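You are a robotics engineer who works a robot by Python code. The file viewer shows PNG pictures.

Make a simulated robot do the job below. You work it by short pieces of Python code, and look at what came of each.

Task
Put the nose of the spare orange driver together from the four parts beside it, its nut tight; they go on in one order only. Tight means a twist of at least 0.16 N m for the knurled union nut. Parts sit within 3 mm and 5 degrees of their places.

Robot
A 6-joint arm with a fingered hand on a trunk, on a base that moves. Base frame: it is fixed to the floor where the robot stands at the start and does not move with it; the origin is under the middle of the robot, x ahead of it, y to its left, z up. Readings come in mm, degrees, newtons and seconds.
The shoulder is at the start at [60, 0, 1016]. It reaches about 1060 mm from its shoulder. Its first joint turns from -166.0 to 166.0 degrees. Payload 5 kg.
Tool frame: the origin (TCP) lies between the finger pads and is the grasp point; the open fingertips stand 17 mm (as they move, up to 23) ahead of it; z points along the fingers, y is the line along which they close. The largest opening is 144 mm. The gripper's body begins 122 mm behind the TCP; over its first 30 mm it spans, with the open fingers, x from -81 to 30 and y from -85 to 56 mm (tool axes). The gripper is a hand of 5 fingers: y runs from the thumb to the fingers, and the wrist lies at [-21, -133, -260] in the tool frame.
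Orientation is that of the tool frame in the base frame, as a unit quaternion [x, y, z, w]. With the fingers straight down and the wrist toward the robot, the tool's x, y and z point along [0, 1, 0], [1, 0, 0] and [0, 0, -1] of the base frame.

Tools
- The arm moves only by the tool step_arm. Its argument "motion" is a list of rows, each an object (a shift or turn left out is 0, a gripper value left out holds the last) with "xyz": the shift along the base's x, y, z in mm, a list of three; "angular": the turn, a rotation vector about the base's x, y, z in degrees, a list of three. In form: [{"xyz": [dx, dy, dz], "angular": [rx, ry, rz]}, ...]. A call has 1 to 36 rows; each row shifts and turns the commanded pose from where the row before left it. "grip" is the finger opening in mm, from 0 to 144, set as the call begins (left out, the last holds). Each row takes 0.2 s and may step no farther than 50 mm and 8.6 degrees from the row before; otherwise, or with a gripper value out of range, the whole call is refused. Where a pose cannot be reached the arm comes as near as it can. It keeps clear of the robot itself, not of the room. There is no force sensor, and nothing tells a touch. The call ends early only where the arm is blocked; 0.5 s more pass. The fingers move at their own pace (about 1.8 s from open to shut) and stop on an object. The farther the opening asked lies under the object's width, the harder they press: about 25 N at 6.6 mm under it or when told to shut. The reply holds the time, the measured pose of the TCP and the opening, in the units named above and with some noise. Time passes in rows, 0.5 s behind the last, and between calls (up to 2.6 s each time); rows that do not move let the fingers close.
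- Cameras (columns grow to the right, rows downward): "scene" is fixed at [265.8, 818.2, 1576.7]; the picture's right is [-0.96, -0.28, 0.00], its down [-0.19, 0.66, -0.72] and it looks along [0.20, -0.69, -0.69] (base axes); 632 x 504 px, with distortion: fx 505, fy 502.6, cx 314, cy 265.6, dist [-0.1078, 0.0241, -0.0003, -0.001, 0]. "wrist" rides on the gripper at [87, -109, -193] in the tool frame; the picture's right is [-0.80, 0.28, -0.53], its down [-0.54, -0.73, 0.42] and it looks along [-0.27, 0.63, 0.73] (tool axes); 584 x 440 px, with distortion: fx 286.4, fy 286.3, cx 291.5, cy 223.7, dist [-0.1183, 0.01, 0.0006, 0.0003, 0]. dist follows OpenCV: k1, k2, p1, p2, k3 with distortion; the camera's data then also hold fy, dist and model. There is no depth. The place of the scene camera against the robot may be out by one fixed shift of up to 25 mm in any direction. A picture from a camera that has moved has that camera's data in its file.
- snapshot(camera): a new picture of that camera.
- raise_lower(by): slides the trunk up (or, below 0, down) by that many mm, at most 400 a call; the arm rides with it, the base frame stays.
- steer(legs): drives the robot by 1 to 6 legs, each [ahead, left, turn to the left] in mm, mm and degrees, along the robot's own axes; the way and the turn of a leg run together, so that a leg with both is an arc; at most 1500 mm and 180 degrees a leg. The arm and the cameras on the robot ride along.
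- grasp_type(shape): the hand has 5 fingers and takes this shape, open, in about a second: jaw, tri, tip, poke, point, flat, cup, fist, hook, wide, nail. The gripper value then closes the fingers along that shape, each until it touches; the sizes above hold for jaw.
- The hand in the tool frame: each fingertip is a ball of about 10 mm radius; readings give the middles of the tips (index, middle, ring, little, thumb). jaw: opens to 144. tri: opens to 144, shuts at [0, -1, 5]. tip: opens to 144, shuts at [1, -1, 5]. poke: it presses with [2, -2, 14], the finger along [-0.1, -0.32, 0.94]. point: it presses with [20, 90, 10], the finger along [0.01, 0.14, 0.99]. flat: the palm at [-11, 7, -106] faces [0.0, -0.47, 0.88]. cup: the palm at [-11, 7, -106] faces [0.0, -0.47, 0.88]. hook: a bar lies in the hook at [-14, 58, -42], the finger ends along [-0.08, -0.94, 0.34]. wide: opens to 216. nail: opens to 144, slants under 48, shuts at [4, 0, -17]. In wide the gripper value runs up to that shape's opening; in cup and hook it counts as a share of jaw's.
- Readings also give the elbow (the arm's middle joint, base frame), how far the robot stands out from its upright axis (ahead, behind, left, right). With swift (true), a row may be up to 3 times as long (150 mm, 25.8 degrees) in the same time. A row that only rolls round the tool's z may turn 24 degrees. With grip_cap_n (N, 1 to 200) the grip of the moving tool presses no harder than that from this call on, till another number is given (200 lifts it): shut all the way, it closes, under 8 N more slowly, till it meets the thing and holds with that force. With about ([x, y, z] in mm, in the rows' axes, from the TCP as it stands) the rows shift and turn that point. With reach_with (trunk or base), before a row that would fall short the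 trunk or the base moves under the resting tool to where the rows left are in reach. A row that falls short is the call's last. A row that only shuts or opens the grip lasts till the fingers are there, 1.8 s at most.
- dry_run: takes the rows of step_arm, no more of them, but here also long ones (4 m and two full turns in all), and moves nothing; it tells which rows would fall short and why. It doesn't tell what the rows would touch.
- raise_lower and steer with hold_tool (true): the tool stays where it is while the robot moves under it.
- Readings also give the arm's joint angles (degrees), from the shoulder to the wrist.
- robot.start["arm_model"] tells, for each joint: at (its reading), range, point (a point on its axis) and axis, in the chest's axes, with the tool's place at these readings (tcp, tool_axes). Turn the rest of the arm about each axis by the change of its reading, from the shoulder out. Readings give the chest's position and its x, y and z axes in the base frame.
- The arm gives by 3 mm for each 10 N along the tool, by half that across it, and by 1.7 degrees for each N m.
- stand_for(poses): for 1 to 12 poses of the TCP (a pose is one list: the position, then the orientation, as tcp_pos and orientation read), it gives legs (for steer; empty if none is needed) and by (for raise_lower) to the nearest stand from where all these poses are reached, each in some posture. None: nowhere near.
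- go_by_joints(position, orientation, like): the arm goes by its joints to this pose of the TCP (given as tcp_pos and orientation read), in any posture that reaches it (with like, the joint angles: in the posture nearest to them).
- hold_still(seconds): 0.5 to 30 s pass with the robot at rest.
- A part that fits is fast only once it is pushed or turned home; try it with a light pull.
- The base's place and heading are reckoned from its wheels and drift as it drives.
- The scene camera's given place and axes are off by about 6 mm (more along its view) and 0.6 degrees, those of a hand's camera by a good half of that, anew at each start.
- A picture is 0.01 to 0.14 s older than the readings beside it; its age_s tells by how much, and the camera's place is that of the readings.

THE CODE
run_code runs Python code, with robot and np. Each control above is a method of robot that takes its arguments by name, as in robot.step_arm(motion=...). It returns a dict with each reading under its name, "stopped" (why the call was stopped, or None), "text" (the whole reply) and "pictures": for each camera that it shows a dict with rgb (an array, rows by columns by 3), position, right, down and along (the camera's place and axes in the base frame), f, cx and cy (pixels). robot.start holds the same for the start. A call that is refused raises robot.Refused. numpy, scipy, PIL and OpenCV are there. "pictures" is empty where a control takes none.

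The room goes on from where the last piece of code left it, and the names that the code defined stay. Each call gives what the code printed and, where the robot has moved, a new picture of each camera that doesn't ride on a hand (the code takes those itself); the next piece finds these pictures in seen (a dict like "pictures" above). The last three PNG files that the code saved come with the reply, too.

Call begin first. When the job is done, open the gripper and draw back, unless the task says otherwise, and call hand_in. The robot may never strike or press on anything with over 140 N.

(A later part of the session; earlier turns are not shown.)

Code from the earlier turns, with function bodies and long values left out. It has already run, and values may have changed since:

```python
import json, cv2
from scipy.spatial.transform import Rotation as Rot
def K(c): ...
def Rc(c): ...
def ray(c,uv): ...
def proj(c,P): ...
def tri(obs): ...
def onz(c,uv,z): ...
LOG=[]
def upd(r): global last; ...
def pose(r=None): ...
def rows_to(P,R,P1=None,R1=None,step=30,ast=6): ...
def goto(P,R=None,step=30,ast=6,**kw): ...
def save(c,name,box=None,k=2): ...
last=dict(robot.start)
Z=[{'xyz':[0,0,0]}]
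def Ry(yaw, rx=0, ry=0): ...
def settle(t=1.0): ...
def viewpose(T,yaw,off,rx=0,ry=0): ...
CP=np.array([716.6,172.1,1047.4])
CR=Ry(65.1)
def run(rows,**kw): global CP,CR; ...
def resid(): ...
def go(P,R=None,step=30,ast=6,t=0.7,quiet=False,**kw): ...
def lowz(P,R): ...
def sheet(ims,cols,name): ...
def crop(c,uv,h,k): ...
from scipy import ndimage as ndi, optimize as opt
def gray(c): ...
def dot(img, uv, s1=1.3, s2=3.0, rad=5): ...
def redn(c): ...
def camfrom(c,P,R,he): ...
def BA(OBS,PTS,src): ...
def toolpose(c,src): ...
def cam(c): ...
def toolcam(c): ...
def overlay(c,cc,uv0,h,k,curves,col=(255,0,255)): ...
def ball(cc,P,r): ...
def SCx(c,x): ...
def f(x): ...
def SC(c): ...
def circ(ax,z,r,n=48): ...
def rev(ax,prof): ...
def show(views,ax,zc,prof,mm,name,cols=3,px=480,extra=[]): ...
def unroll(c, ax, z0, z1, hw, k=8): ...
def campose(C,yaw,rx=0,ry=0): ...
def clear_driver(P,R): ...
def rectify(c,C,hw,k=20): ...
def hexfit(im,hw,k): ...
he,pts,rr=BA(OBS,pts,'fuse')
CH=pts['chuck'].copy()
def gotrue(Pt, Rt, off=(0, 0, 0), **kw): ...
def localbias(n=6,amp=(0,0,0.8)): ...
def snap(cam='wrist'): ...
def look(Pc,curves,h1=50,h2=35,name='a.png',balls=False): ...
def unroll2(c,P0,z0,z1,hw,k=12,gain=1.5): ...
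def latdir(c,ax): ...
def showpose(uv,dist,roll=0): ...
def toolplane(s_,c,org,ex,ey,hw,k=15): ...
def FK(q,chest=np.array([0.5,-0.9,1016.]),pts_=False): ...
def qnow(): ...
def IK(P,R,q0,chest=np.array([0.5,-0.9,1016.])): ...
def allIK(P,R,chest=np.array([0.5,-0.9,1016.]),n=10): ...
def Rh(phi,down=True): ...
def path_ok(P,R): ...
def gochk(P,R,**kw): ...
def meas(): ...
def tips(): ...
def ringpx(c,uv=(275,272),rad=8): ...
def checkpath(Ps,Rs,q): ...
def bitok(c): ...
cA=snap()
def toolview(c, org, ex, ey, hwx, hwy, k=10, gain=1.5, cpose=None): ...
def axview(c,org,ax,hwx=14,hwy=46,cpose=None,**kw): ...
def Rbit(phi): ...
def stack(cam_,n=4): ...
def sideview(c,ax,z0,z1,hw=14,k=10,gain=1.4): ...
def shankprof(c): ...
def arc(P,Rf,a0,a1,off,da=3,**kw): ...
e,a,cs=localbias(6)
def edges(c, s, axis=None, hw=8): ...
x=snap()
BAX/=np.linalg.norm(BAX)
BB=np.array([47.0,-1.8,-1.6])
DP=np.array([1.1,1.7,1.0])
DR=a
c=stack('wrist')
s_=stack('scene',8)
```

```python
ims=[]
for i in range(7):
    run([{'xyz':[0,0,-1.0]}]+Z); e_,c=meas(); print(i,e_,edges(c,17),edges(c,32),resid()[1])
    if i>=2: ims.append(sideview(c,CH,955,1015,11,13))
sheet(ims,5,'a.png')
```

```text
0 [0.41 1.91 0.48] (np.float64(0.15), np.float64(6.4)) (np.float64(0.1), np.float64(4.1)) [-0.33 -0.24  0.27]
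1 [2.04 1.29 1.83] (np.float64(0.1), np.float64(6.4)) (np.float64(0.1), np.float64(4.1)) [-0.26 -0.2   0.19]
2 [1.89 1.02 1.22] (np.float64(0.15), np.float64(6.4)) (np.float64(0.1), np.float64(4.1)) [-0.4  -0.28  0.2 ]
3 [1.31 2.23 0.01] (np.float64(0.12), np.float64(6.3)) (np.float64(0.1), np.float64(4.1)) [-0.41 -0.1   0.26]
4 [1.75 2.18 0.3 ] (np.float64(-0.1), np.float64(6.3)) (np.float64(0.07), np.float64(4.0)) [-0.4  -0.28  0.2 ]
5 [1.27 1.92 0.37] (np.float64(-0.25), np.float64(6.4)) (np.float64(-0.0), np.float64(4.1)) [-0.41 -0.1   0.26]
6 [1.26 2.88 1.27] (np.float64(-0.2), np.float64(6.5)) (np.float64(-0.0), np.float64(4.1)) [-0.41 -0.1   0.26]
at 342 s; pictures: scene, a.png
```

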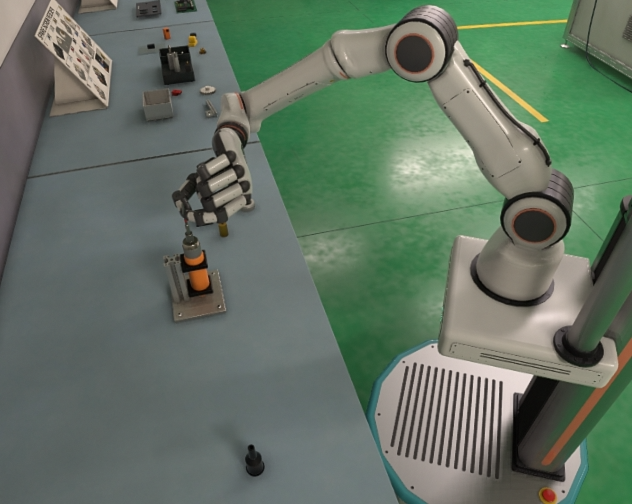

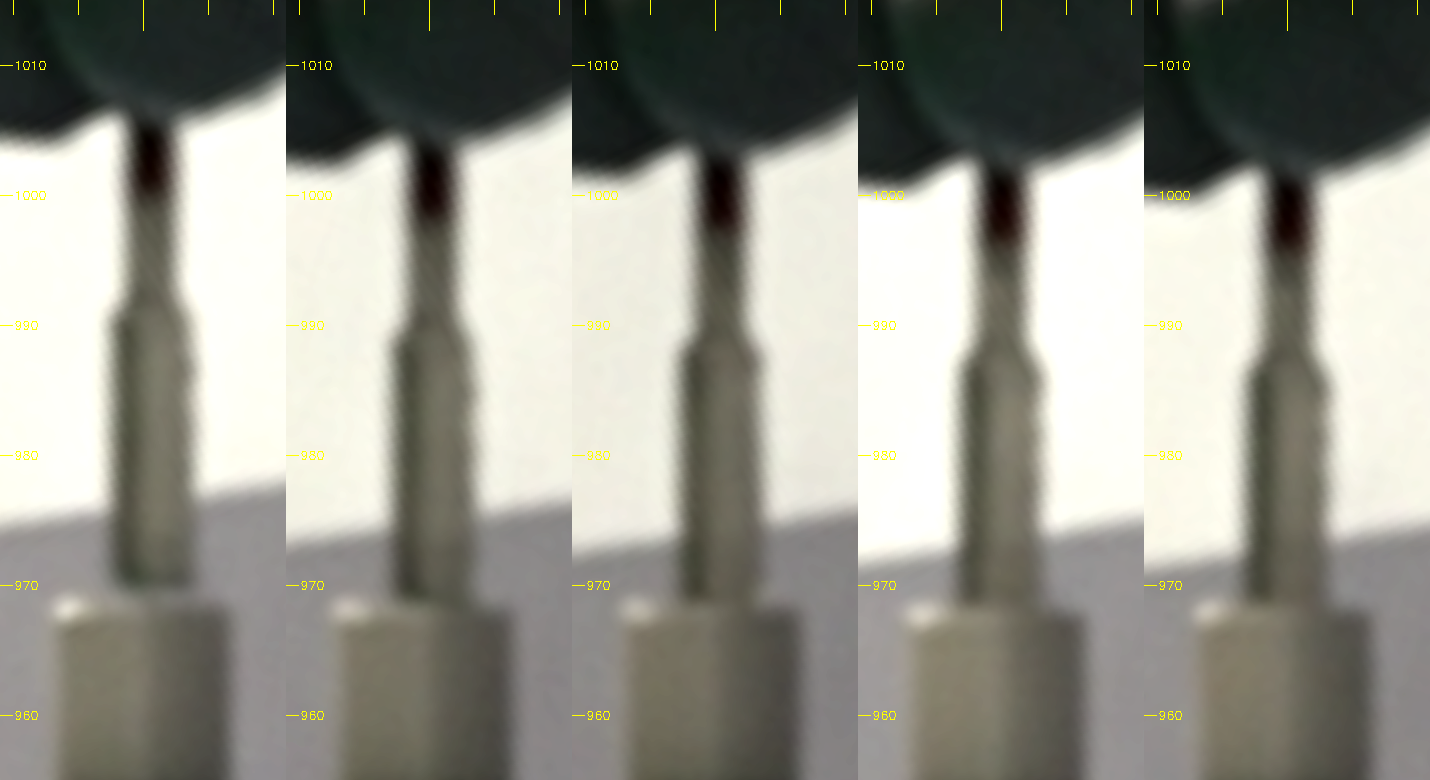

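```python
ims=[]
for i in range(6):
    run([{'xyz':[0,0,-1.0]}]*2+Z); e_,c=meas(); print(i,CP[2].round(1),e_,edges(c,32),resid()[1],last['fingertips'][0],last['fingertips'][4])
    ims.append(sideview(c,CH,955,1015,9,13))
    if e_[2]>3.2: break
sheet(ims,6,'a.png')
```

```text
0 1008.3 [1.39 1.05 0.88] (np.float64(-0.0), np.float64(4.1)) [-0.41 -0.1   0.26] [6.2, 5.5, -16.0] [3.6, -7.9, -17.6]
1 1006.3 [1.9  1.26 2.42] (np.float64(0.05), np.float64(4.1)) [-0.41 -0.1   0.26] [6.2, 5.5, -16.0] [3.6, -7.9, -17.6]
2 1004.3 [1.1  2.47 3.3 ] (np.float64(0.05), np.float64(4.1)) [-0.41 -0.1   0.26] [5.2, 5.6, -15.8] [3.6, -7.9, -17.6]
at 344 s; pictures: scene, a.png
```

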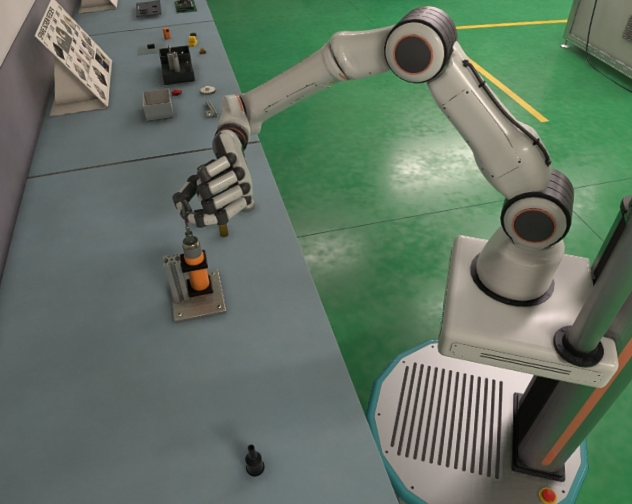

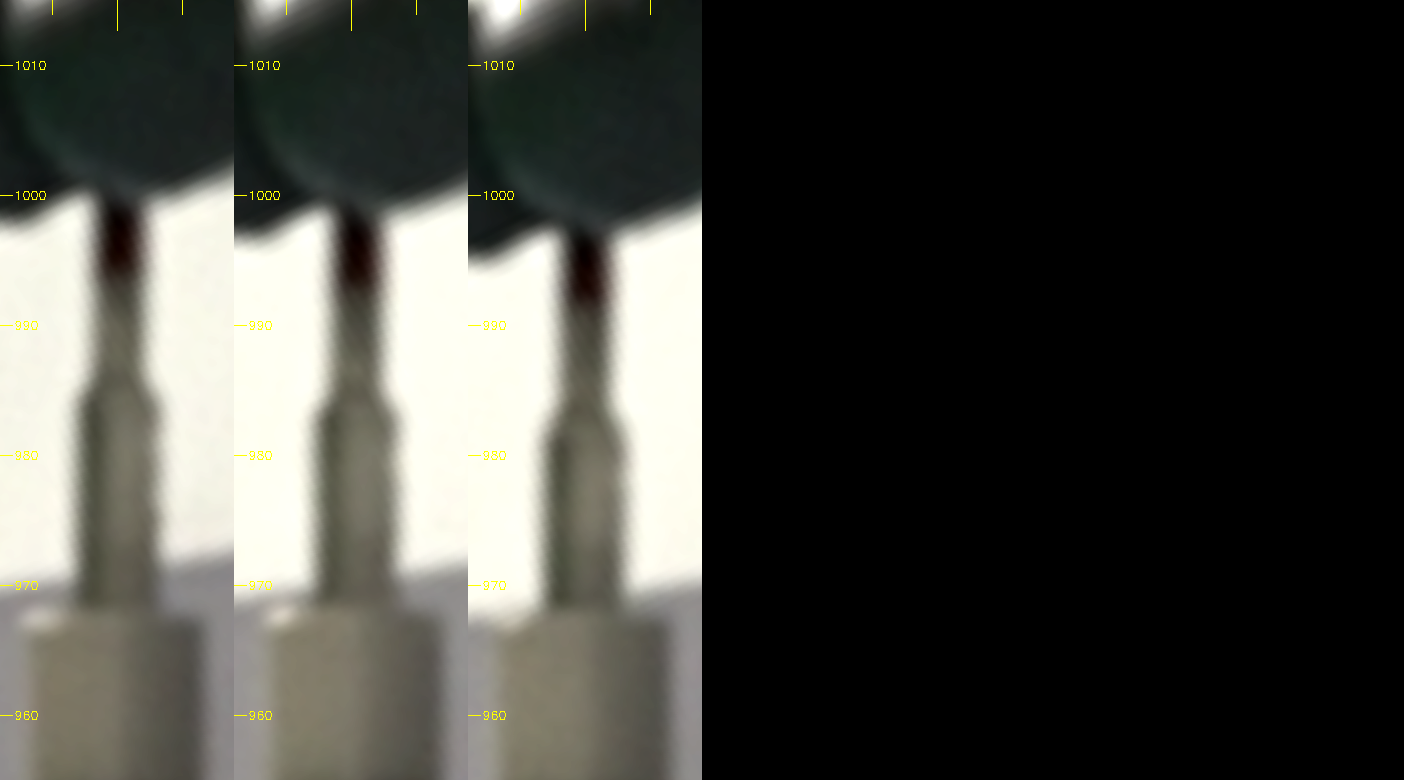

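```python
def depthmeas(c):
    k=10; im=unroll(c,CH,955,1015,16,k).astype(float)[...,2]
    zs=1015-np.arange(im.shape[0])/k
    bg=np.r_['1',im[:,60:80],im[:,-80:-60]].mean(1)
    # chuck top: strongest drop at the rim on the right side
    rim=ndi.gaussian_filter1d(im[:,205:220].mean(1),3,order=1); m=(zs>964)&(zs<972); zt=zs[m][rim[m].argmin()]
    w=(1-im[:,110:210]/bg[:,None]).sum(1)/k; dw=ndi.gaussian_filter1d(w,6,order=1)
    a=im[:,150:170]; R_=unroll(c,CH,955,1015,16,k).astype(float)[:,150:170,1].mean(1)
    dr=ndi.gaussian_filter1d(R_,5,order=1); m=(zs>972)&(zs<1000); zr=zs[m][dr[m].argmax()]
    return round(zt,1),'ring foot over chuck',round(zr-zt,1)
for x in [q_ for q_ in LOG[-10:] if q_['cam']=='wrist']: print(x['CP'][2].round(1),depthmeas(x))
ims=[]
for i in range(5):
    run([{'xyz':[0,0,-1.0]}]*2+Z); e_,c=meas(); print(i,CP[2].round(1),e_,depthmeas(c),resid()[1],last['fingertips'][0],last['fingertips'][4])
    ims.append(sideview(c,CH,955,1015,9,13))
    if e_[2]>4.2: break
sheet(ims,5,'a.png')
```

```text
1016.3 (np.float64(967.9), 'ring foot over chuck', np.float64(4.2))
1015.3 (np.float64(968.6), 'ring foot over chuck', np.float64(31.3))
1014.3 (np.float64(968.4), 'ring foot over chuck', np.float64(31.5))
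1013.3 (np.float64(968.2), 'ring foot over chuck', np.float64(30.1))
1012.3 (np.float64(968.3), 'ring foot over chuck', np.float64(29.2))
1011.3 (np.float64(967.8), 'ring foot over chuck', np.float64(28.7))
1010.3 (np.float64(968.1), 'ring foot over chuck', np.float64(27.8))
1008.3 (np.float64(971.9), 'ring foot over chuck', np.float64(22.0))
1006.3 (np.float64(971.2), 'ring foot over chuck', np.float64(21.7))
1004.3 (np.float64(969.8), 'ring foot over chuck', np.float64(21.9))
0 1002.3 [0.69 2.06 2.02] (np.float64(967.5), 'ring foot over chuck', np.float64(21.7)) [-0.41 -0.1   0.26] [5.2, 5.6, -15.8] [3.6, -7.9, -17.6]
1 1000.3 [0.94 2.23 2.75] (np.float64(967.4), 'ring foot over chuck', np.float64(20.3)) [-0.41 -0.1   0.26] [5.2, 5.6, -15.8] [3.6, -7.9, -17.6]
2 998.3 [0.85 0.9  3.61] (np.float64(967.5), 'ring foot over chuck', np.float64(19.3)) [-0.41 -0.1   0.26] [5.2, 5.6, -15.8] [1.4, -8.7, -16.6]
3 996.3 [1.41 2.05 3.58] (np.float64(966.1), 'ring foot over chuck', np.float64(18.7)) [-0.26 -0.2   0.19] [5.2, 5.6, -15.8] [1.4, -8.7, -16.6]
4 994.3 [1.63 2.25 2.74] (np.float64(966.6), 'ring foot over chuck', np.float64(15.9)) [-0.41 -0.1   0.26] [5.2, 5.6, -15.8] [1.4, -8.7, -16.6]
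at 348 s; pictures: scene, a.png
```

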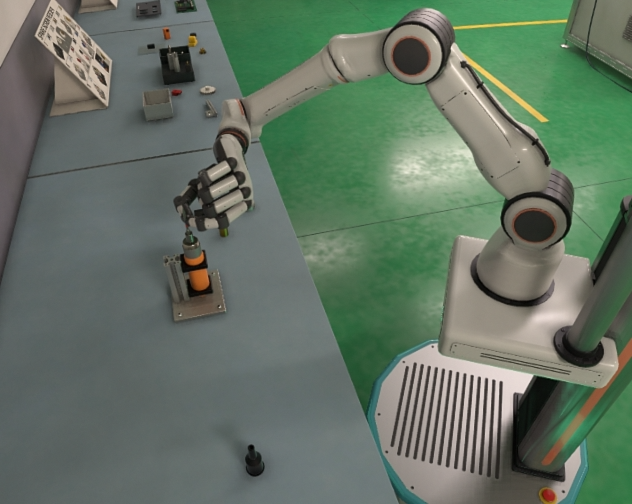

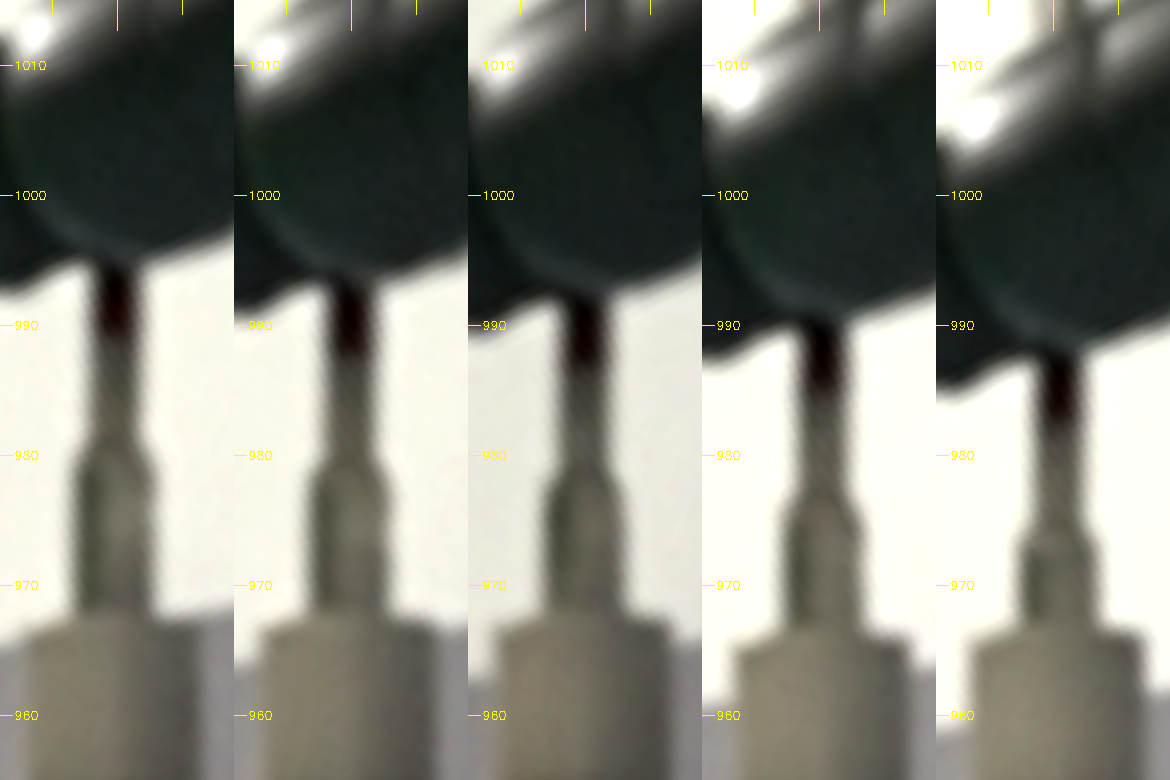

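```python
ims=[]
for i in range(6):
    run([{'xyz':[0,0,-0.75]}]*2+Z); e_,c=meas(); print(i,CP[2].round(1),e_,depthmeas(c),resid()[1],last['fingertips'][0],last['fingertips'][4])
    ims.append(sideview(c,CH,955,1015,9,13))
    if e_[2]>5.0: break
sheet(ims,6,'a.png')
```

```text
0 992.8 [1.4  1.47 3.49] (np.float64(967.2), 'ring foot over chuck', np.float64(14.5)) [-0.26 -0.2   0.19] [5.2, 5.6, -15.8] [1.4, -8.7, -16.6]
1 991.3 [1.44 1.45 4.62] (np.float64(966.8), 'ring foot over chuck', np.float64(14.1)) [-0.26 -0.2   0.19] [5.2, 5.6, -15.8] [1.4, -8.7, -16.6]
2 989.8 [1.36 1.82 6.28] (np.float64(966.3), 'ring foot over chuck', np.float64(13.7)) [-0.3  -0.14  0.15] [5.2, 5.6, -15.8] [1.4, -8.7, -16.6]
at 350 s; pictures: scene, a.png
```

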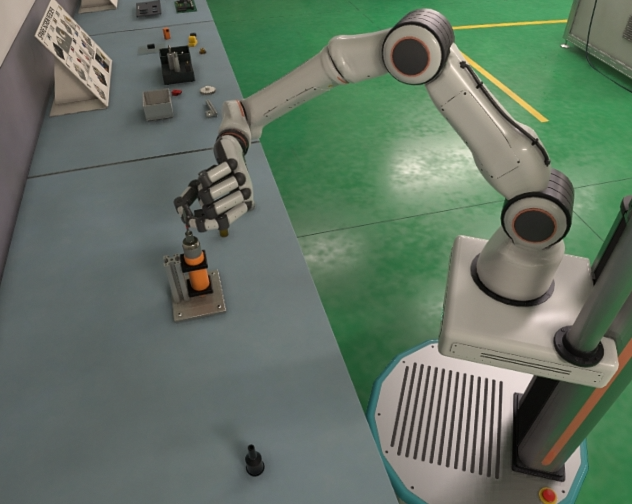

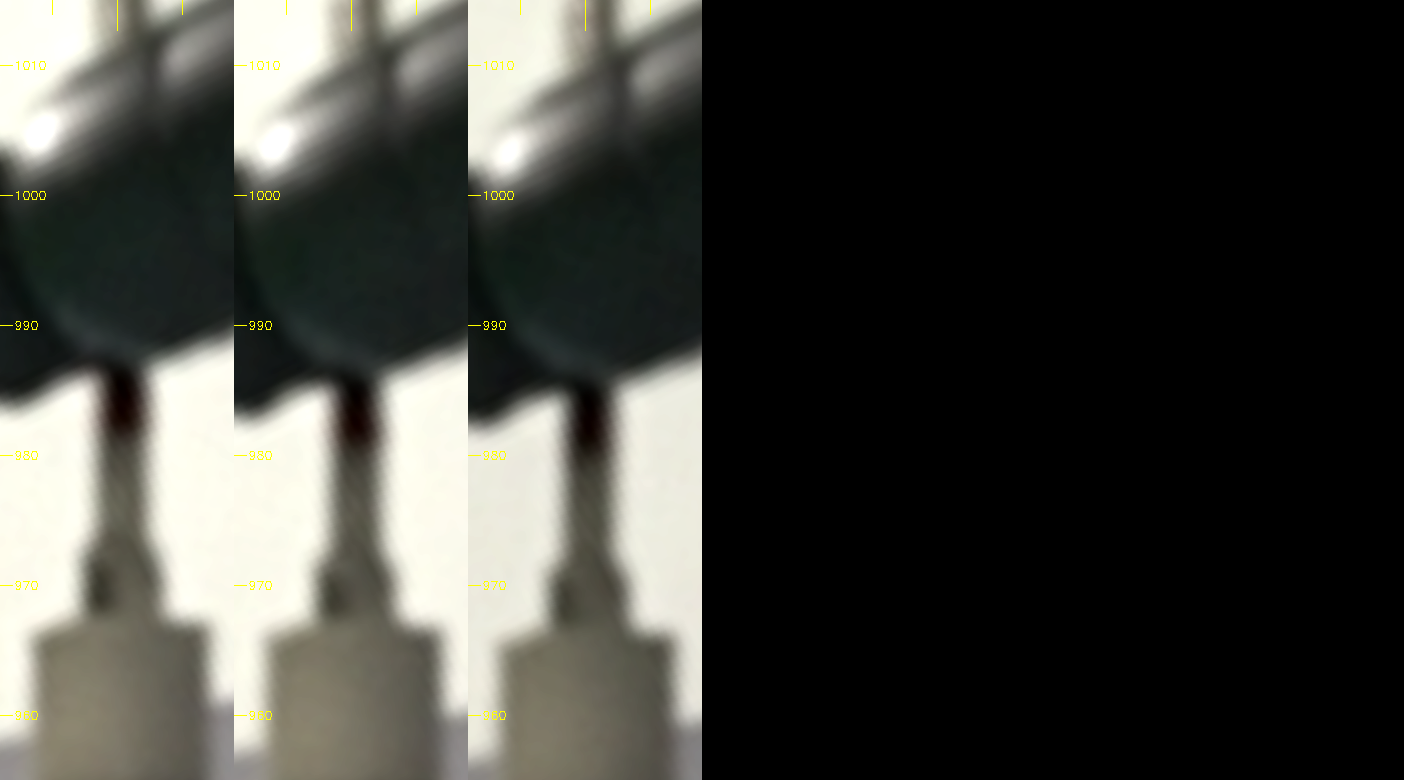

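```python
def rep(tag):
    e_,c=meas(); print(tag,CP[2].round(1),e_,depthmeas(c),resid()[1],last['fingertips'][0],last['fingertips'][4]); return c
ims=[]
run([{'xyz':[0,0,-0.75]}]*2+Z*2); ims.append(sideview(rep('push'),CH,955,1015,9,13))
run([{'xyz':[0,0,1.0]}]*3+Z); ims.append(sideview(rep('ease'),CH,955,1015,9,13))
run([{'xyz':[0,0,1.0]}]*3+Z); ims.append(sideview(rep('ease'),CH,955,1015,9,13))
run([{'xyz':[0,0,0.8]}]*2+Z); ims.append(sideview(rep('pull'),CH,955,1015,9,13))
run([{'xyz':[0,0,0.6]}]*2+Z); ims.append(sideview(rep('pull'),CH,955,1015,9,13))
sheet(ims,5,'a.png')
```

```text
push 988.3 [1.26 0.89 6.28] (np.float64(965.8), 'ring foot over chuck', np.float64(13.7)) [-0.08 -0.19  0.14] [4.3, 6.4, -15.8] [1.2, -8.7, -17.8]
ease 991.3 [0.85 1.6  3.44] (np.float64(967.1), 'ring foot over chuck', np.float64(13.5)) [-0.13 -0.12  0.18] [5.4, 6.7, -16.2] [1.2, -10.0, -18.2]
ease 994.3 [1.33 1.21 1.26] (np.float64(968.6), 'ring foot over chuck', np.float64(13.8)) [-0.45 -0.03  0.3 ] [5.4, 6.7, -16.2] [2.3, -9.4, -18.8]
pull 995.9 [ 1.14  1.31 -0.19] (np.float64(969.2), 'ring foot over chuck', np.float64(14.0)) [-0.35 -0.06  0.19] [5.4, 6.7, -16.2] [2.3, -9.4, -18.8]
pull 997.1 [ 0.36  1.54 -1.46] (np.float64(969.1), 'ring foot over chuck', np.float64(14.0)) [-0.35 -0.06  0.19] [5.4, 6.7, -16.2] [1.9, -10.1, -16.7]
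at 354 s; pictures: scene, a.png
```

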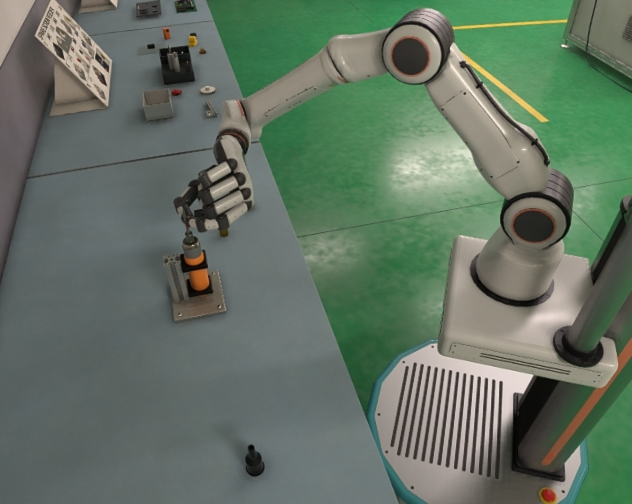

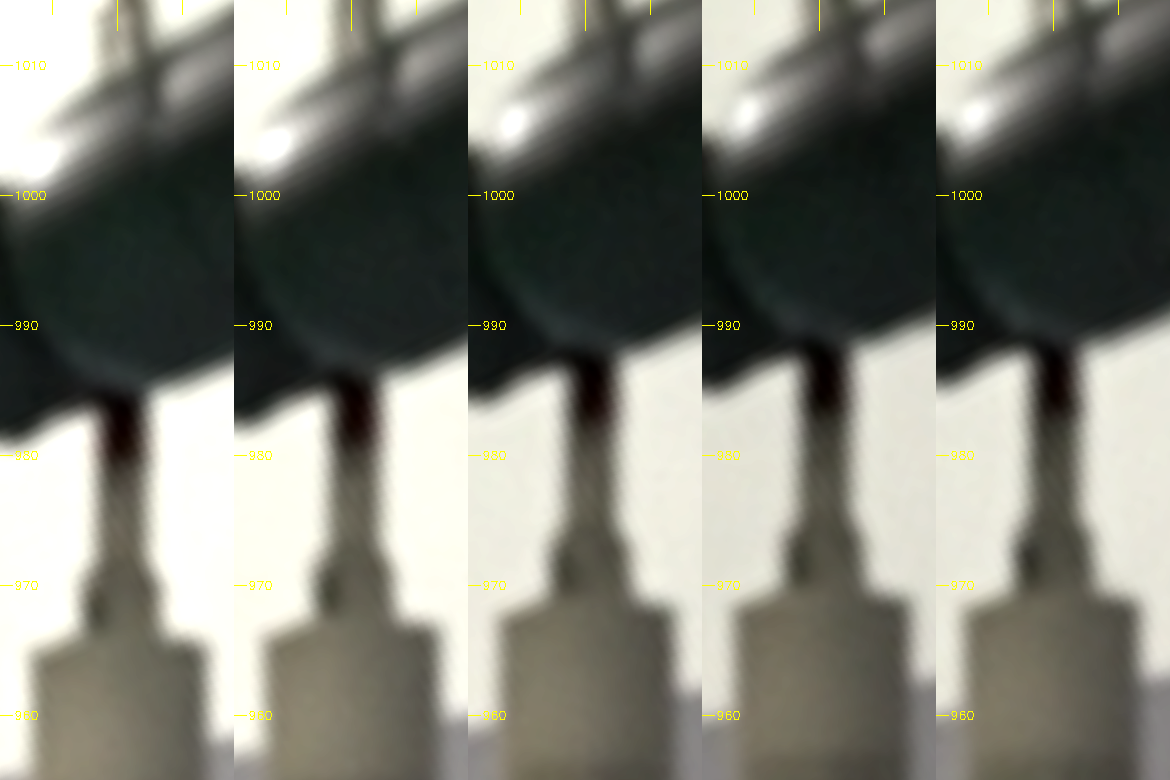

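```python
run([{'xyz':[0,0,-0.8]}]*3+Z); rep('neutral')
run(Z*5,grip=34,grip_cap_n=16); print(tips())
c0=snap()
dz=(CR*DR).apply([0,0,1]); dz[2]=0; dz/=np.linalg.norm(dz)
go(CP-dz*45+[0,0,3],step=6)
c=stack('wrist'); s_=stack('scene')
sheet([sideview(x,CH,925,1035,22,8) for x in (c0,c,s_)],3,'a.png')
```

```text
neutral 994.7 [0.56 1.26 1.05] (np.float64(967.9), 'ring foot over chuck', np.float64(14.2)) [-0.19 -0.16  0.25] [5.4, 6.7, -16.2] [1.9, -10.1, -16.7]
(33.8, array([  3. ,  26.8, -16.2]), array([  1.4, -29.4, -17. ]), np.float64(56.2))
cmd [646.52 156.35 997.69] res [1.98 2.55 0.71] [-0.3  -0.12  0.37] open 33.8
at 361 s; pictures: scene, a.png
```

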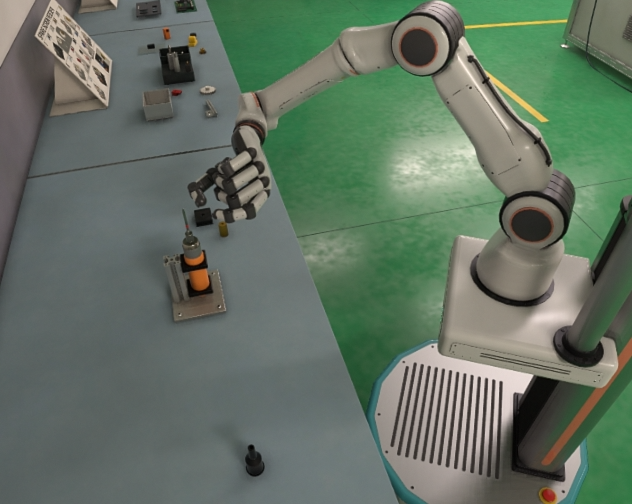

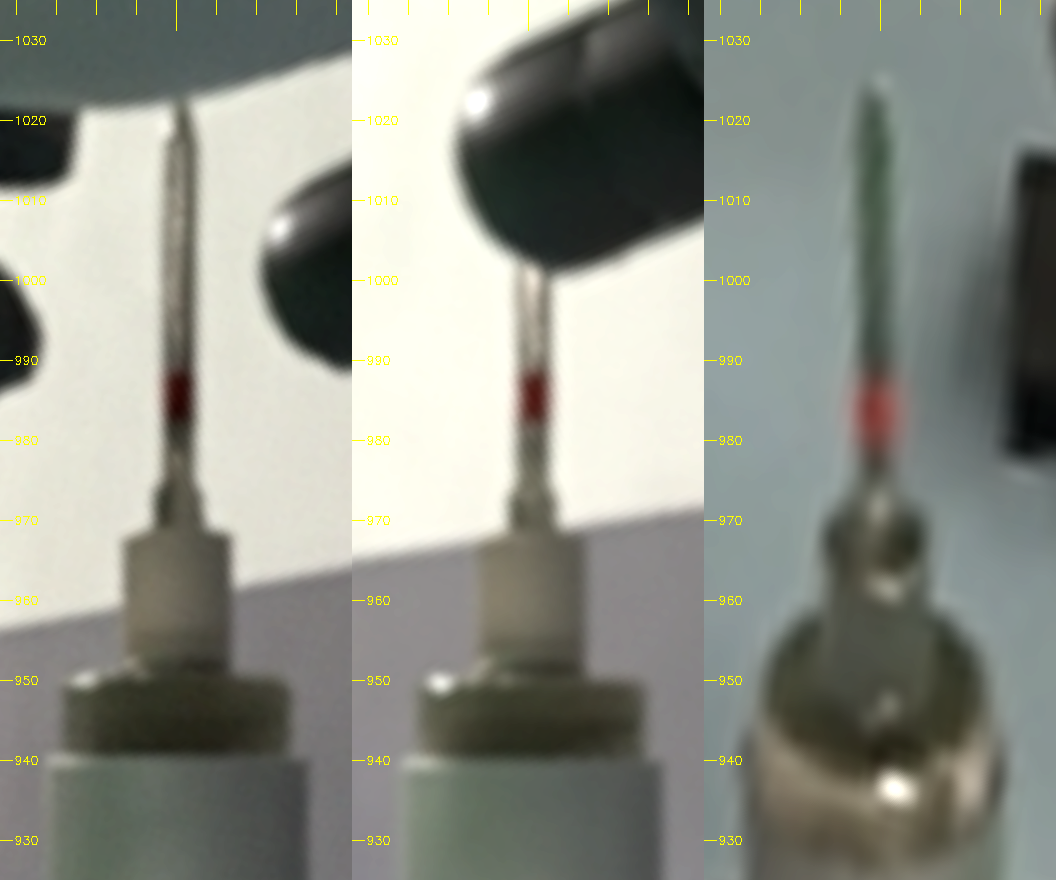

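```python
go([630,70,1090],step=20)
qa=qnow(); qb,e2=IK(np.array([680,-20,1050.]),Ry(40),np.array([10,20,80,10,60,-60.])); print(qa,qb,e2)
ss=np.linspace(0,1,13); PP=[FK(qa*(1-s)+qb*s) for s in ss]
Ps=[CP*(1-s)+s*np.array([680,-20,1050.]) for s in ss]
q=checkpath(Ps,[p_[1] for p_ in PP],qa)
```

```text
cmd [ 630.   70. 1090.] res [1.2 1.8 1.3] [-0.19 -0.16  0.25] open 33.8
[ 20.8  32.2  84.1   8.5 150.   92.6] [ 12.81  15.91  84.51  14.22  70.38 -84.37] 6.010637717183256e-13
[ 630.   70. 1090.] g in tool [ 0.99 -0.03  0.15] [ 21.  33.  84.   8. 150.  92.] 0.0 low 1004.0 cam [ 628. -160. 1028.] wrist [ 627. -218. 1145.]
[ 634.   62. 1087.] g in tool [0.95 0.3  0.03] [ 21.  32.  83.   7. 145.  76.] 0.0 low 1018.0 cam [ 664. -169. 1042.] wrist [ 627. -222. 1154.]
[ 638.   55. 1083.] g in tool [ 0.8   0.59 -0.07] [ 22.  32.  82.   6. 140.  60.] 0.0 low 990.0 cam [ 699. -174. 1065.] wrist [ 630. -227. 1162.]
[ 643.   47. 1080.] g in tool [ 0.56  0.82 -0.12] [ 22.  33.  80.   6. 134.  44.] 0.0 low 965.0 cam [ 727. -174. 1098.] wrist [ 635. -231. 1171.]
[ 647.   40. 1077.] g in tool [ 0.26  0.96 -0.11] [ 22.  34.  77.   6. 128.  29.] 0.0 low 961.0 cam [ 746. -167. 1138.] wrist [ 643. -233. 1182.]
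[ 651.   32. 1073.] g in tool [-0.05  1.   -0.03] [ 21.  35.  73.   6. 123.  14.] 0.0 low 972.0 cam [ 753. -154. 1180.] wrist [ 651. -233. 1196.]
[ 655.   25. 1070.] g in tool [-0.33  0.94  0.1 ] [ 21.  35.  70.   6. 118.  -0.] 0.0 low 964.0 cam [ 747. -135. 1220.] wrist [ 658. -230. 1214.]
[ 659.   17. 1067.] g in tool [-0.53  0.8   0.28] [ 20.  34.  68.   7. 112. -14.] 0.0 low 967.0 cam [ 728. -112. 1254.] wrist [ 662. -222. 1235.]
[ 663.   10. 1063.] g in tool [-0.63  0.61  0.48] [ 19.  33.  67.   7. 106. -29.] 0.0 low 985.0 cam [ 698.  -87. 1278.] wrist [ 661. -210. 1257.]
[ 668.    2. 1060.] g in tool [-0.61  0.4   0.68] [ 18.  30.  69.   9.  98. -42.] 0.0 low 1014.0 cam [ 661.  -63. 1288.] wrist [ 653. -193. 1278.]
[ 672.   -5. 1057.] g in tool [-0.49  0.21  0.85] [ 16.  26.  72.  10.  90. -56.] 0.0 low 1048.0 cam [ 619.  -43. 1285.] wrist [ 639. -172. 1295.]
[ 676.  -12. 1053.] g in tool [-0.27  0.07  0.96] [ 15.  21.  77.  12.  81. -70.] 0.0 low 1082.0 cam [ 578.  -29. 1269.] wrist [ 618. -147. 1307.]
[ 680.  -20. 1050.] g in tool [-0. -0.  1.] [ 13.  16.  85.  14.  70. -84.] 0.0 low 1110.0 cam [ 540.  -23. 1242.] wrist [ 592. -122. 1310.]
at 363 s; pictures: scene
```

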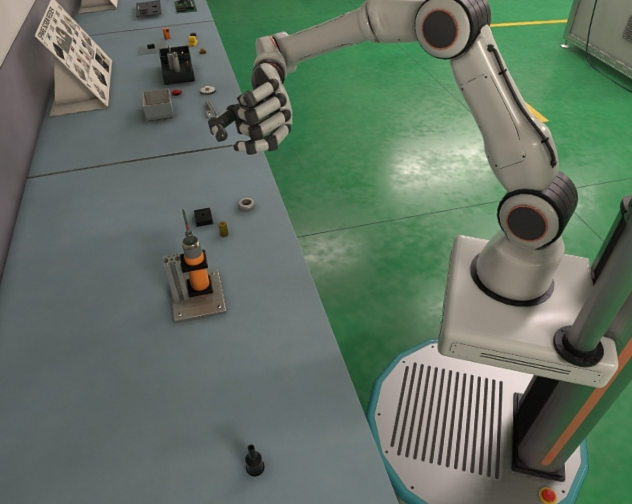

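```python
def follow(Ps,Rs,**kw):
    rows=[];p_,R_=CP,CR
    for P,R in zip(Ps,Rs):
        rows+=rows_to(P,R,p_,R_,**kw); p_,R_=P,R
    run(rows); settle(0.7); print(resid(),qnow())
follow(Ps[1:],[p_[1] for p_ in PP[1:]],step=25,ast=6)
upd(robot.grasp_type(shape='tri'))
TT=[]
for g_ in (40,30,24,18,14,10,6,14,22,30,18,10,24,14):
    r=run(Z*2,grip=g_,grip_cap_n=10); t=np.array(r['fingertips']); TT.append(np.r_[r['opening'],t[0],t[1],t[4]]); print(g_,TT[-1])
TT=np.array(TT); gap=(TT[:,2]+TT[:,5])/2-TT[:,8]
Am=np.c_[np.ones(len(gap)),gap-33]; co=np.linalg.lstsq(Am,TT[:,1:],rcond=None)[0]; print(co)
```

```text
(array([-1.1,  0.9,  2.8]), array([0.2 , 0.16, 0.2 ])) [ 13.   15.6  84.4  14.2  71.  -84.7]
40 [ 40.7  12.4  29.1   4.9 -12.9  29.6   4.5  -0.2 -32.    4.1]
30 [ 28.9  11.5  24.9   6.  -13.1  25.8   7.   -0.6 -26.3   4.9]
24 [ 24.7  11.8  21.9   5.8 -12.6  22.5   6.2   0.4 -24.2   4.5]
18 [ 18.8  11.8  18.9   6.6 -13.7  18.6   5.6  -0.2 -21.2   4. ]
14 [ 15.5  13.6  17.8   4.5 -11.7  17.1   5.4   0.1 -17.4   4.5]
10 [ 10.9  11.8  14.2   5.1 -11.8  14.2   4.3  -0.1 -16.    4.1]
6 [  5.1  11.7  13.    6.8 -12.2  13.1   5.5  -0.2 -14.    3.6]
14 [ 11.9  12.   17.1   5.7 -11.8  17.2   6.   -0.1 -18.    3.8]
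22 [ 20.2  11.9  19.9   5.8 -11.8  20.9   5.6  -0.1 -22.5   3.9]
30 [ 27.7  12.   24.1   5.8 -12.6  25.2   6.5  -0.4 -26.4   4.2]
18 [ 16.9  11.5  18.9   6.8 -12.8  18.7   5.   -0.4 -21.3   3.8]
10 [  9.8  12.   14.7   7.  -11.7  15.1   5.    0.  -16.3   4.3]
24 [ 23.3  11.5  22.3   6.1 -12.   22.3   4.7   0.1 -23.8   3.7]
14 [ 13.6  11.4  17.    6.1 -12.7  16.3   4.9  -0.5 -17.6   3.6]
[[ 11.92  15.9    6.11 -12.14  15.84   5.28  -0.13 -17.13   3.96]
 [  0.     0.47  -0.02  -0.03   0.5    0.02  -0.    -0.52   0.01]]
at 391 s; pictures: scene
```

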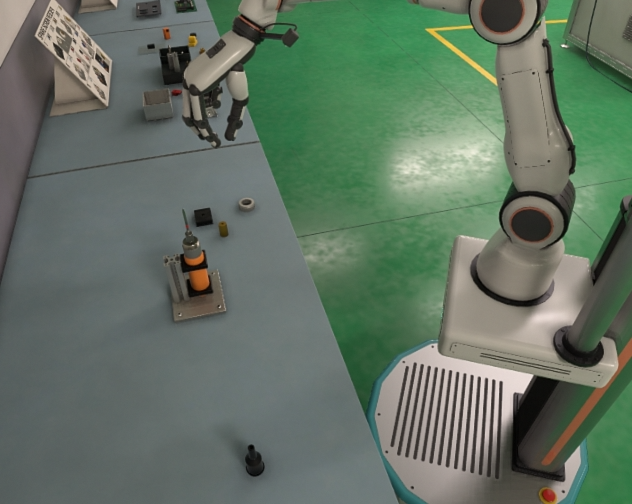

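```python
def Rax(yaw,n):
    n=np.array(n,float); n/=np.linalg.norm(n); return Ry(yaw)*Rot.align_vectors([[0,0,1]],[n])[0]
NT=np.array([-0.035,-0.052,1]); NT/=np.linalg.norm(NT)
GB=np.array([-0.1,2.4,5.0]); BU=pts['bush'].copy()
run(Z*2,grip=36,grip_cap_n=10)
DP=np.array([0,0,1.5]); DR=Rot.identity()
gotrue([BU[0],BU[1],900],Rax(45,NT),GB,step=20)
gotrue([BU[0],BU[1],858],Rax(45,NT),GB,step=10)
e,a,cs=localbias(6)
for c in cs: c['DP']=e; c['DR']=a
DP=e; DR=a
ds=[]
for c in cs:
    cc=cam(c); d=dot(gray(c),proj(cc,BU)[0],s1=1.6,s2=3.5,rad=3); 
    if d is not None: ds.append(onz(cc,d[0],BU[2])-BU)
print(np.mean(ds,0),np.std(ds,0))
c,s_=look(BU,rev(BU,[(832.6,9),(800.5,9)]))
```

```text
cmd [697.92  -1.99 903.37] res [-2.32  0.49  2.73] [ 0.49 -0.1  -0.07] open 35.5
cmd [697.92  -1.99 861.37] res [-2.42  0.99  2.43] [ 0.49 -0.1  -0.07] open 35.5
bias [-1.8   1.23  2.79] sd [0.29 0.79 0.38] ang [-0.38  0.27  0.15] [0.05 0.01 0.08] read [-1.84  1.98  2.78] cam [-1.77  0.48  2.79]
[-0.35 -0.18  0.  ] [0.13 0.06 0.  ]
at 400 s; pictures: scene, a.png
```

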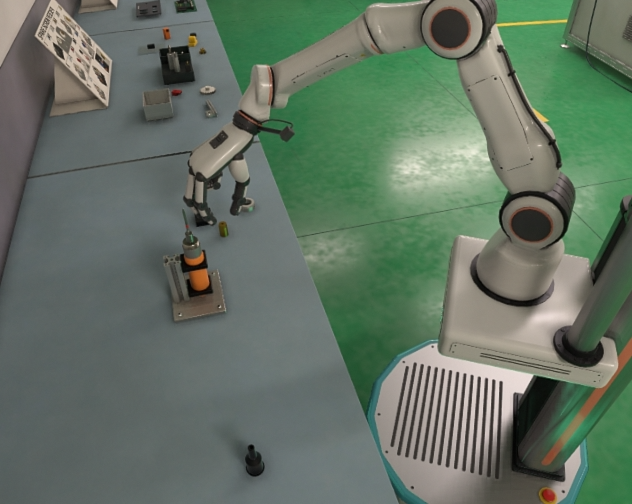

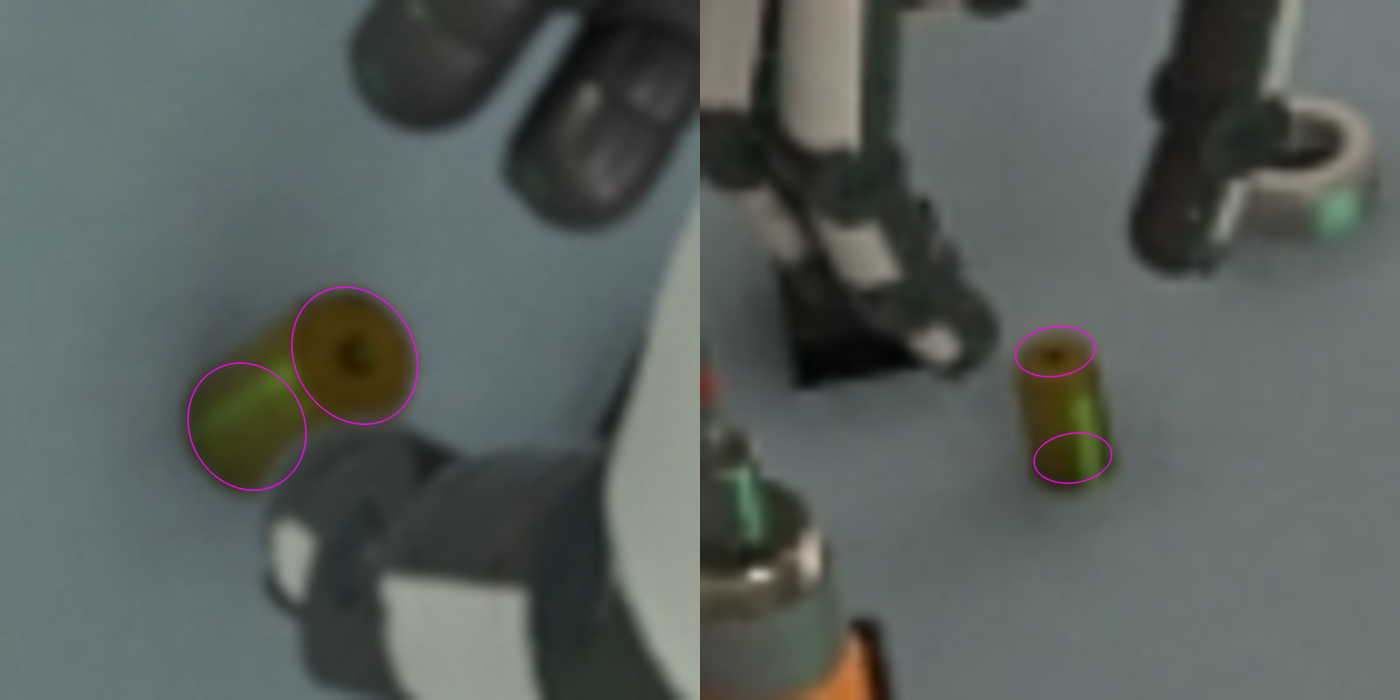

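```python
BU[:2]+=[-0.25,-0.1]
gotrue([BU[0],BU[1],822.5],Rax(45,NT),GB,step=6)
h0=snap()
run(Z*2,grip=22,grip_cap_n=4)
run(Z*5,grip=0,grip_cap_n=4); print(last['opening'],last['fingertips'])
run(Z*3,grip=0,grip_cap_n=9); print(last['opening'],last['fingertips'])
h1_=snap()
go(CP+[0,0,5],step=1.5); h2_=snap(); print(last['opening'],last['fingertips'])
settle(6); h3_=snap(); print(last['opening'],last['fingertips']); s_=snap('scene')
def toolcirc(org,n,s,r):
    n=np.array(n,float); a_=np.cross(n,[0,1,0]); a_/=np.linalg.norm(a_); b_=np.cross(n,a_); t=np.linspace(0,2*np.pi,48)[:,None]
    return np.array(org)+n*s+r*(np.cos(t)*a_+np.sin(t)*b_)
def inhand(c,org,n,prof,h=40,k=6,uv=(285,280),gain=1.6):
    d=dict(c); d['rgb']=np.clip(c['rgb']*gain,0,255).astype(np.uint8)
    return overlay(d,toolcam(c),np.array(uv,float),h,k,[toolcirc(org,n,s,r) for s,r in prof])
PB=[(-10,9),(-10,2.5),(22,9)]
sheet([inhand(x,GB,NT,PB) for x in (h0,h1_,h2_,h3_)]+[crop(s_,(222,222),24,10)],3,'a.png')
```

```text
cmd [699.47  -3.32 824.58] res [-1.17  1.62  2.72] [ 0.38 -0.06 -0.33] open 35.5
12.7 [[12.4, 14.6, 6.1], [-11.4, 15.0, 5.1], [-35.6, -9.7, -85.1], [-52.4, -10.0, -94.3], [0.1, -17.6, 4.1]]
11.6 [[11.7, 13.0, 6.1], [-13.3, 15.3, 6.1], [-34.6, -5.3, -93.5], [-51.7, -7.8, -99.7], [0.7, -15.9, 3.9]]
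cmd [699.47  -3.32 829.58] res [-0.87  1.02  2.02] [ 0.38 -0.06 -0.33] open 12.7
12.7 [[11.2, 12.1, 5.1], [-12.3, 14.1, 4.8], [-36.3, -5.9, -92.7], [-52.8, -6.1, -100.0], [0.7, -15.9, 3.9]]
11.3 [[11.7, 13.2, 5.2], [-13.3, 14.6, 4.3], [-36.3, -5.9, -92.7], [-52.8, -6.1, -100.0], [0.4, -17.4, 4.0]]
at 414 s; pictures: scene, a.png
```

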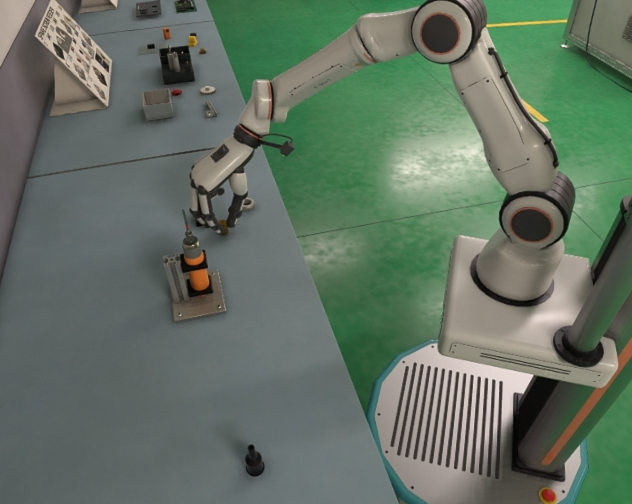

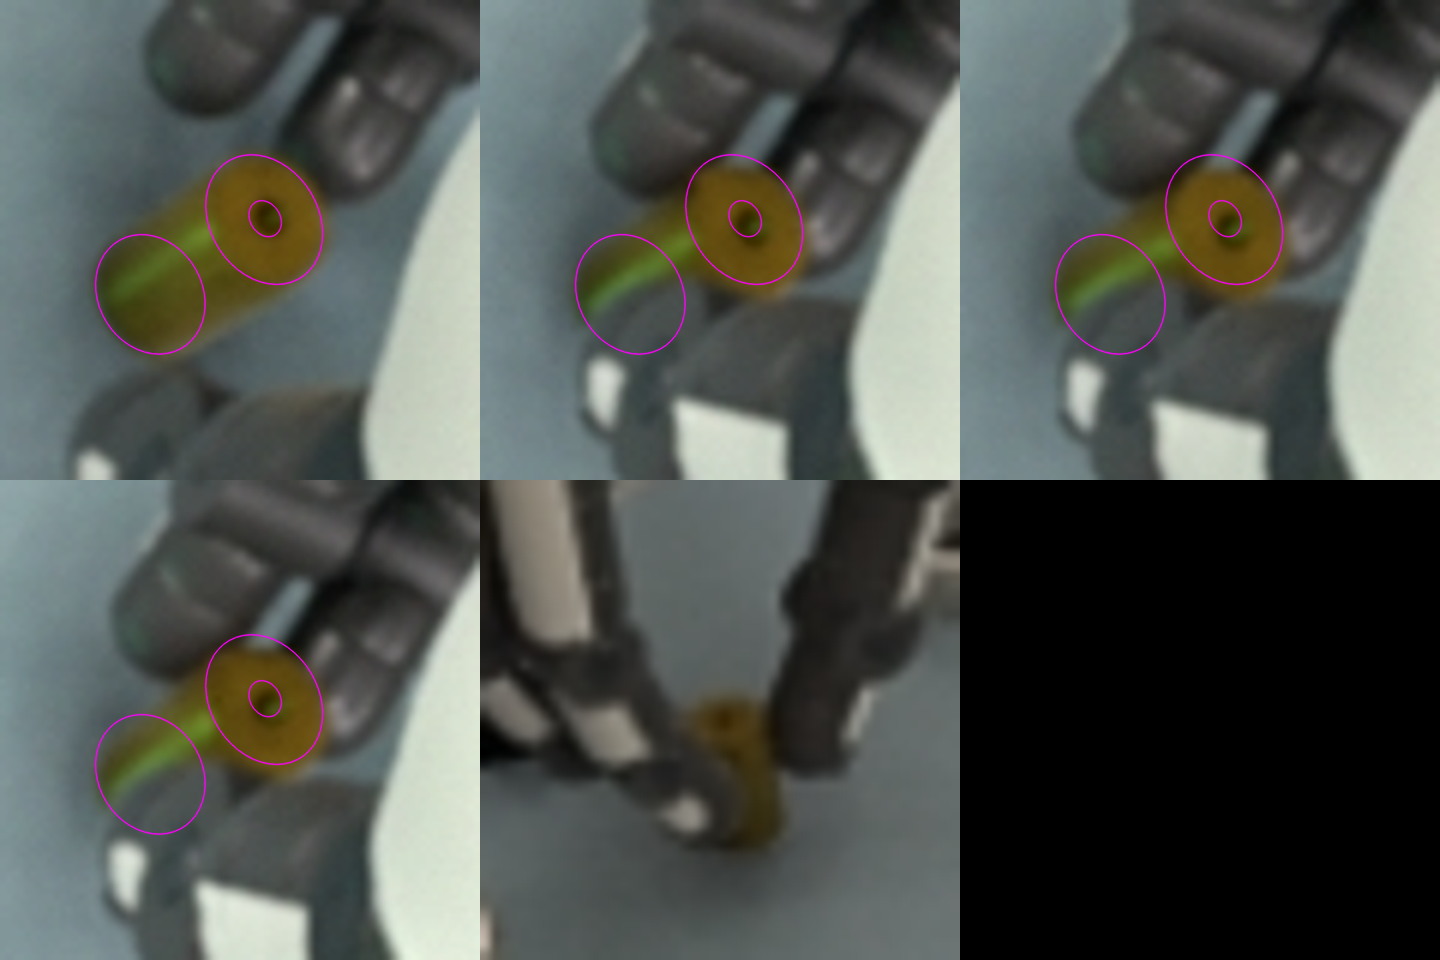

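```python
def bushtop(c):
    tc=toolcam(c); a=c['rgb'].astype(float); uv0=proj(tc,GB-NT*10)[0]
    d=dot(a[...,0],uv0+[0.5,1.5],s1=1.6,s2=3.5,rad=4); return onz(tc,d[0],-5.0)
for x in (h0,h1_,h2_,h3_): print(bushtop(x))
GB2=bushtop(h3_)+NT*10; print(GB2)
go(CP+[0,0,120],step=15,t=0); print(bushtop(snap()),last['opening'])
go(CP+[0,0,140],step=20,t=0); print(bushtop(snap()),last['opening'])
gotrue([CH[0],CH[1],1085],Rax(45,NT),GB2,step=15)
gotrue([CH[0],CH[1],1054],Rax(45,NT),GB2,step=8)
e,a,cs=localbias(6)
for c in cs: c['DP']=e; c['DR']=a
c=stack('wrist'); s_=stack('scene'); print(bushtop(c),latdir(c,CH),latdir(s_,CH))
c['DP']=e; c['DR']=a
sheet([sideview(x,CH,945,1080,25,7) for x in (c,s_)],2,'a.png')
sheet([inhand(x,GB2,NT,PB,h=50,k=7,uv=(275,290)) for x in (h3_,c)],2,'b.png')
```

```text
[-0.11  3.21 -5.  ]
[-0.69  1.97 -5.  ]
[-0.83  1.71 -5.  ]
[-0.24  1.8  -5.  ]
[-0.59  1.28  4.98]
cmd [699.47  -3.32 949.58] res [-1.97  1.82  2.52] [ 0.38 -0.06 -0.33] open 12.6
[-1.07  1.79 -5.  ] 12.6
cmd [ 699.47   -3.32 1089.58] res [-1.87  1.32  2.32] [ 0.38 -0.06 -0.22] open 12.7
[-1.19  2.31 -5.  ] 12.7
cmd [ 665.77  188.03 1087.14] res [-1.27  0.87  3.26] [ 0.38 -0.06 -0.22] open 12.7
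cmd [ 665.77  188.03 1056.14] res [-1.57  0.97  2.56] [ 0.38 -0.06 -0.22] open 11.4
bias [-0.77  1.41  2.07] sd [0.56 0.56 0.55] ang [-0.36  0.18  0.27] [0.05 0.05 0.05] read [-0.99  1.17  1.98] cam [-0.55  1.64  2.15]
[-0.86  1.31 -5.  ] [ 0.2  -0.98  0.  ] [-0.83 -0.56  0.  ]
at 428 s; pictures: scene, a.png, b.png
```

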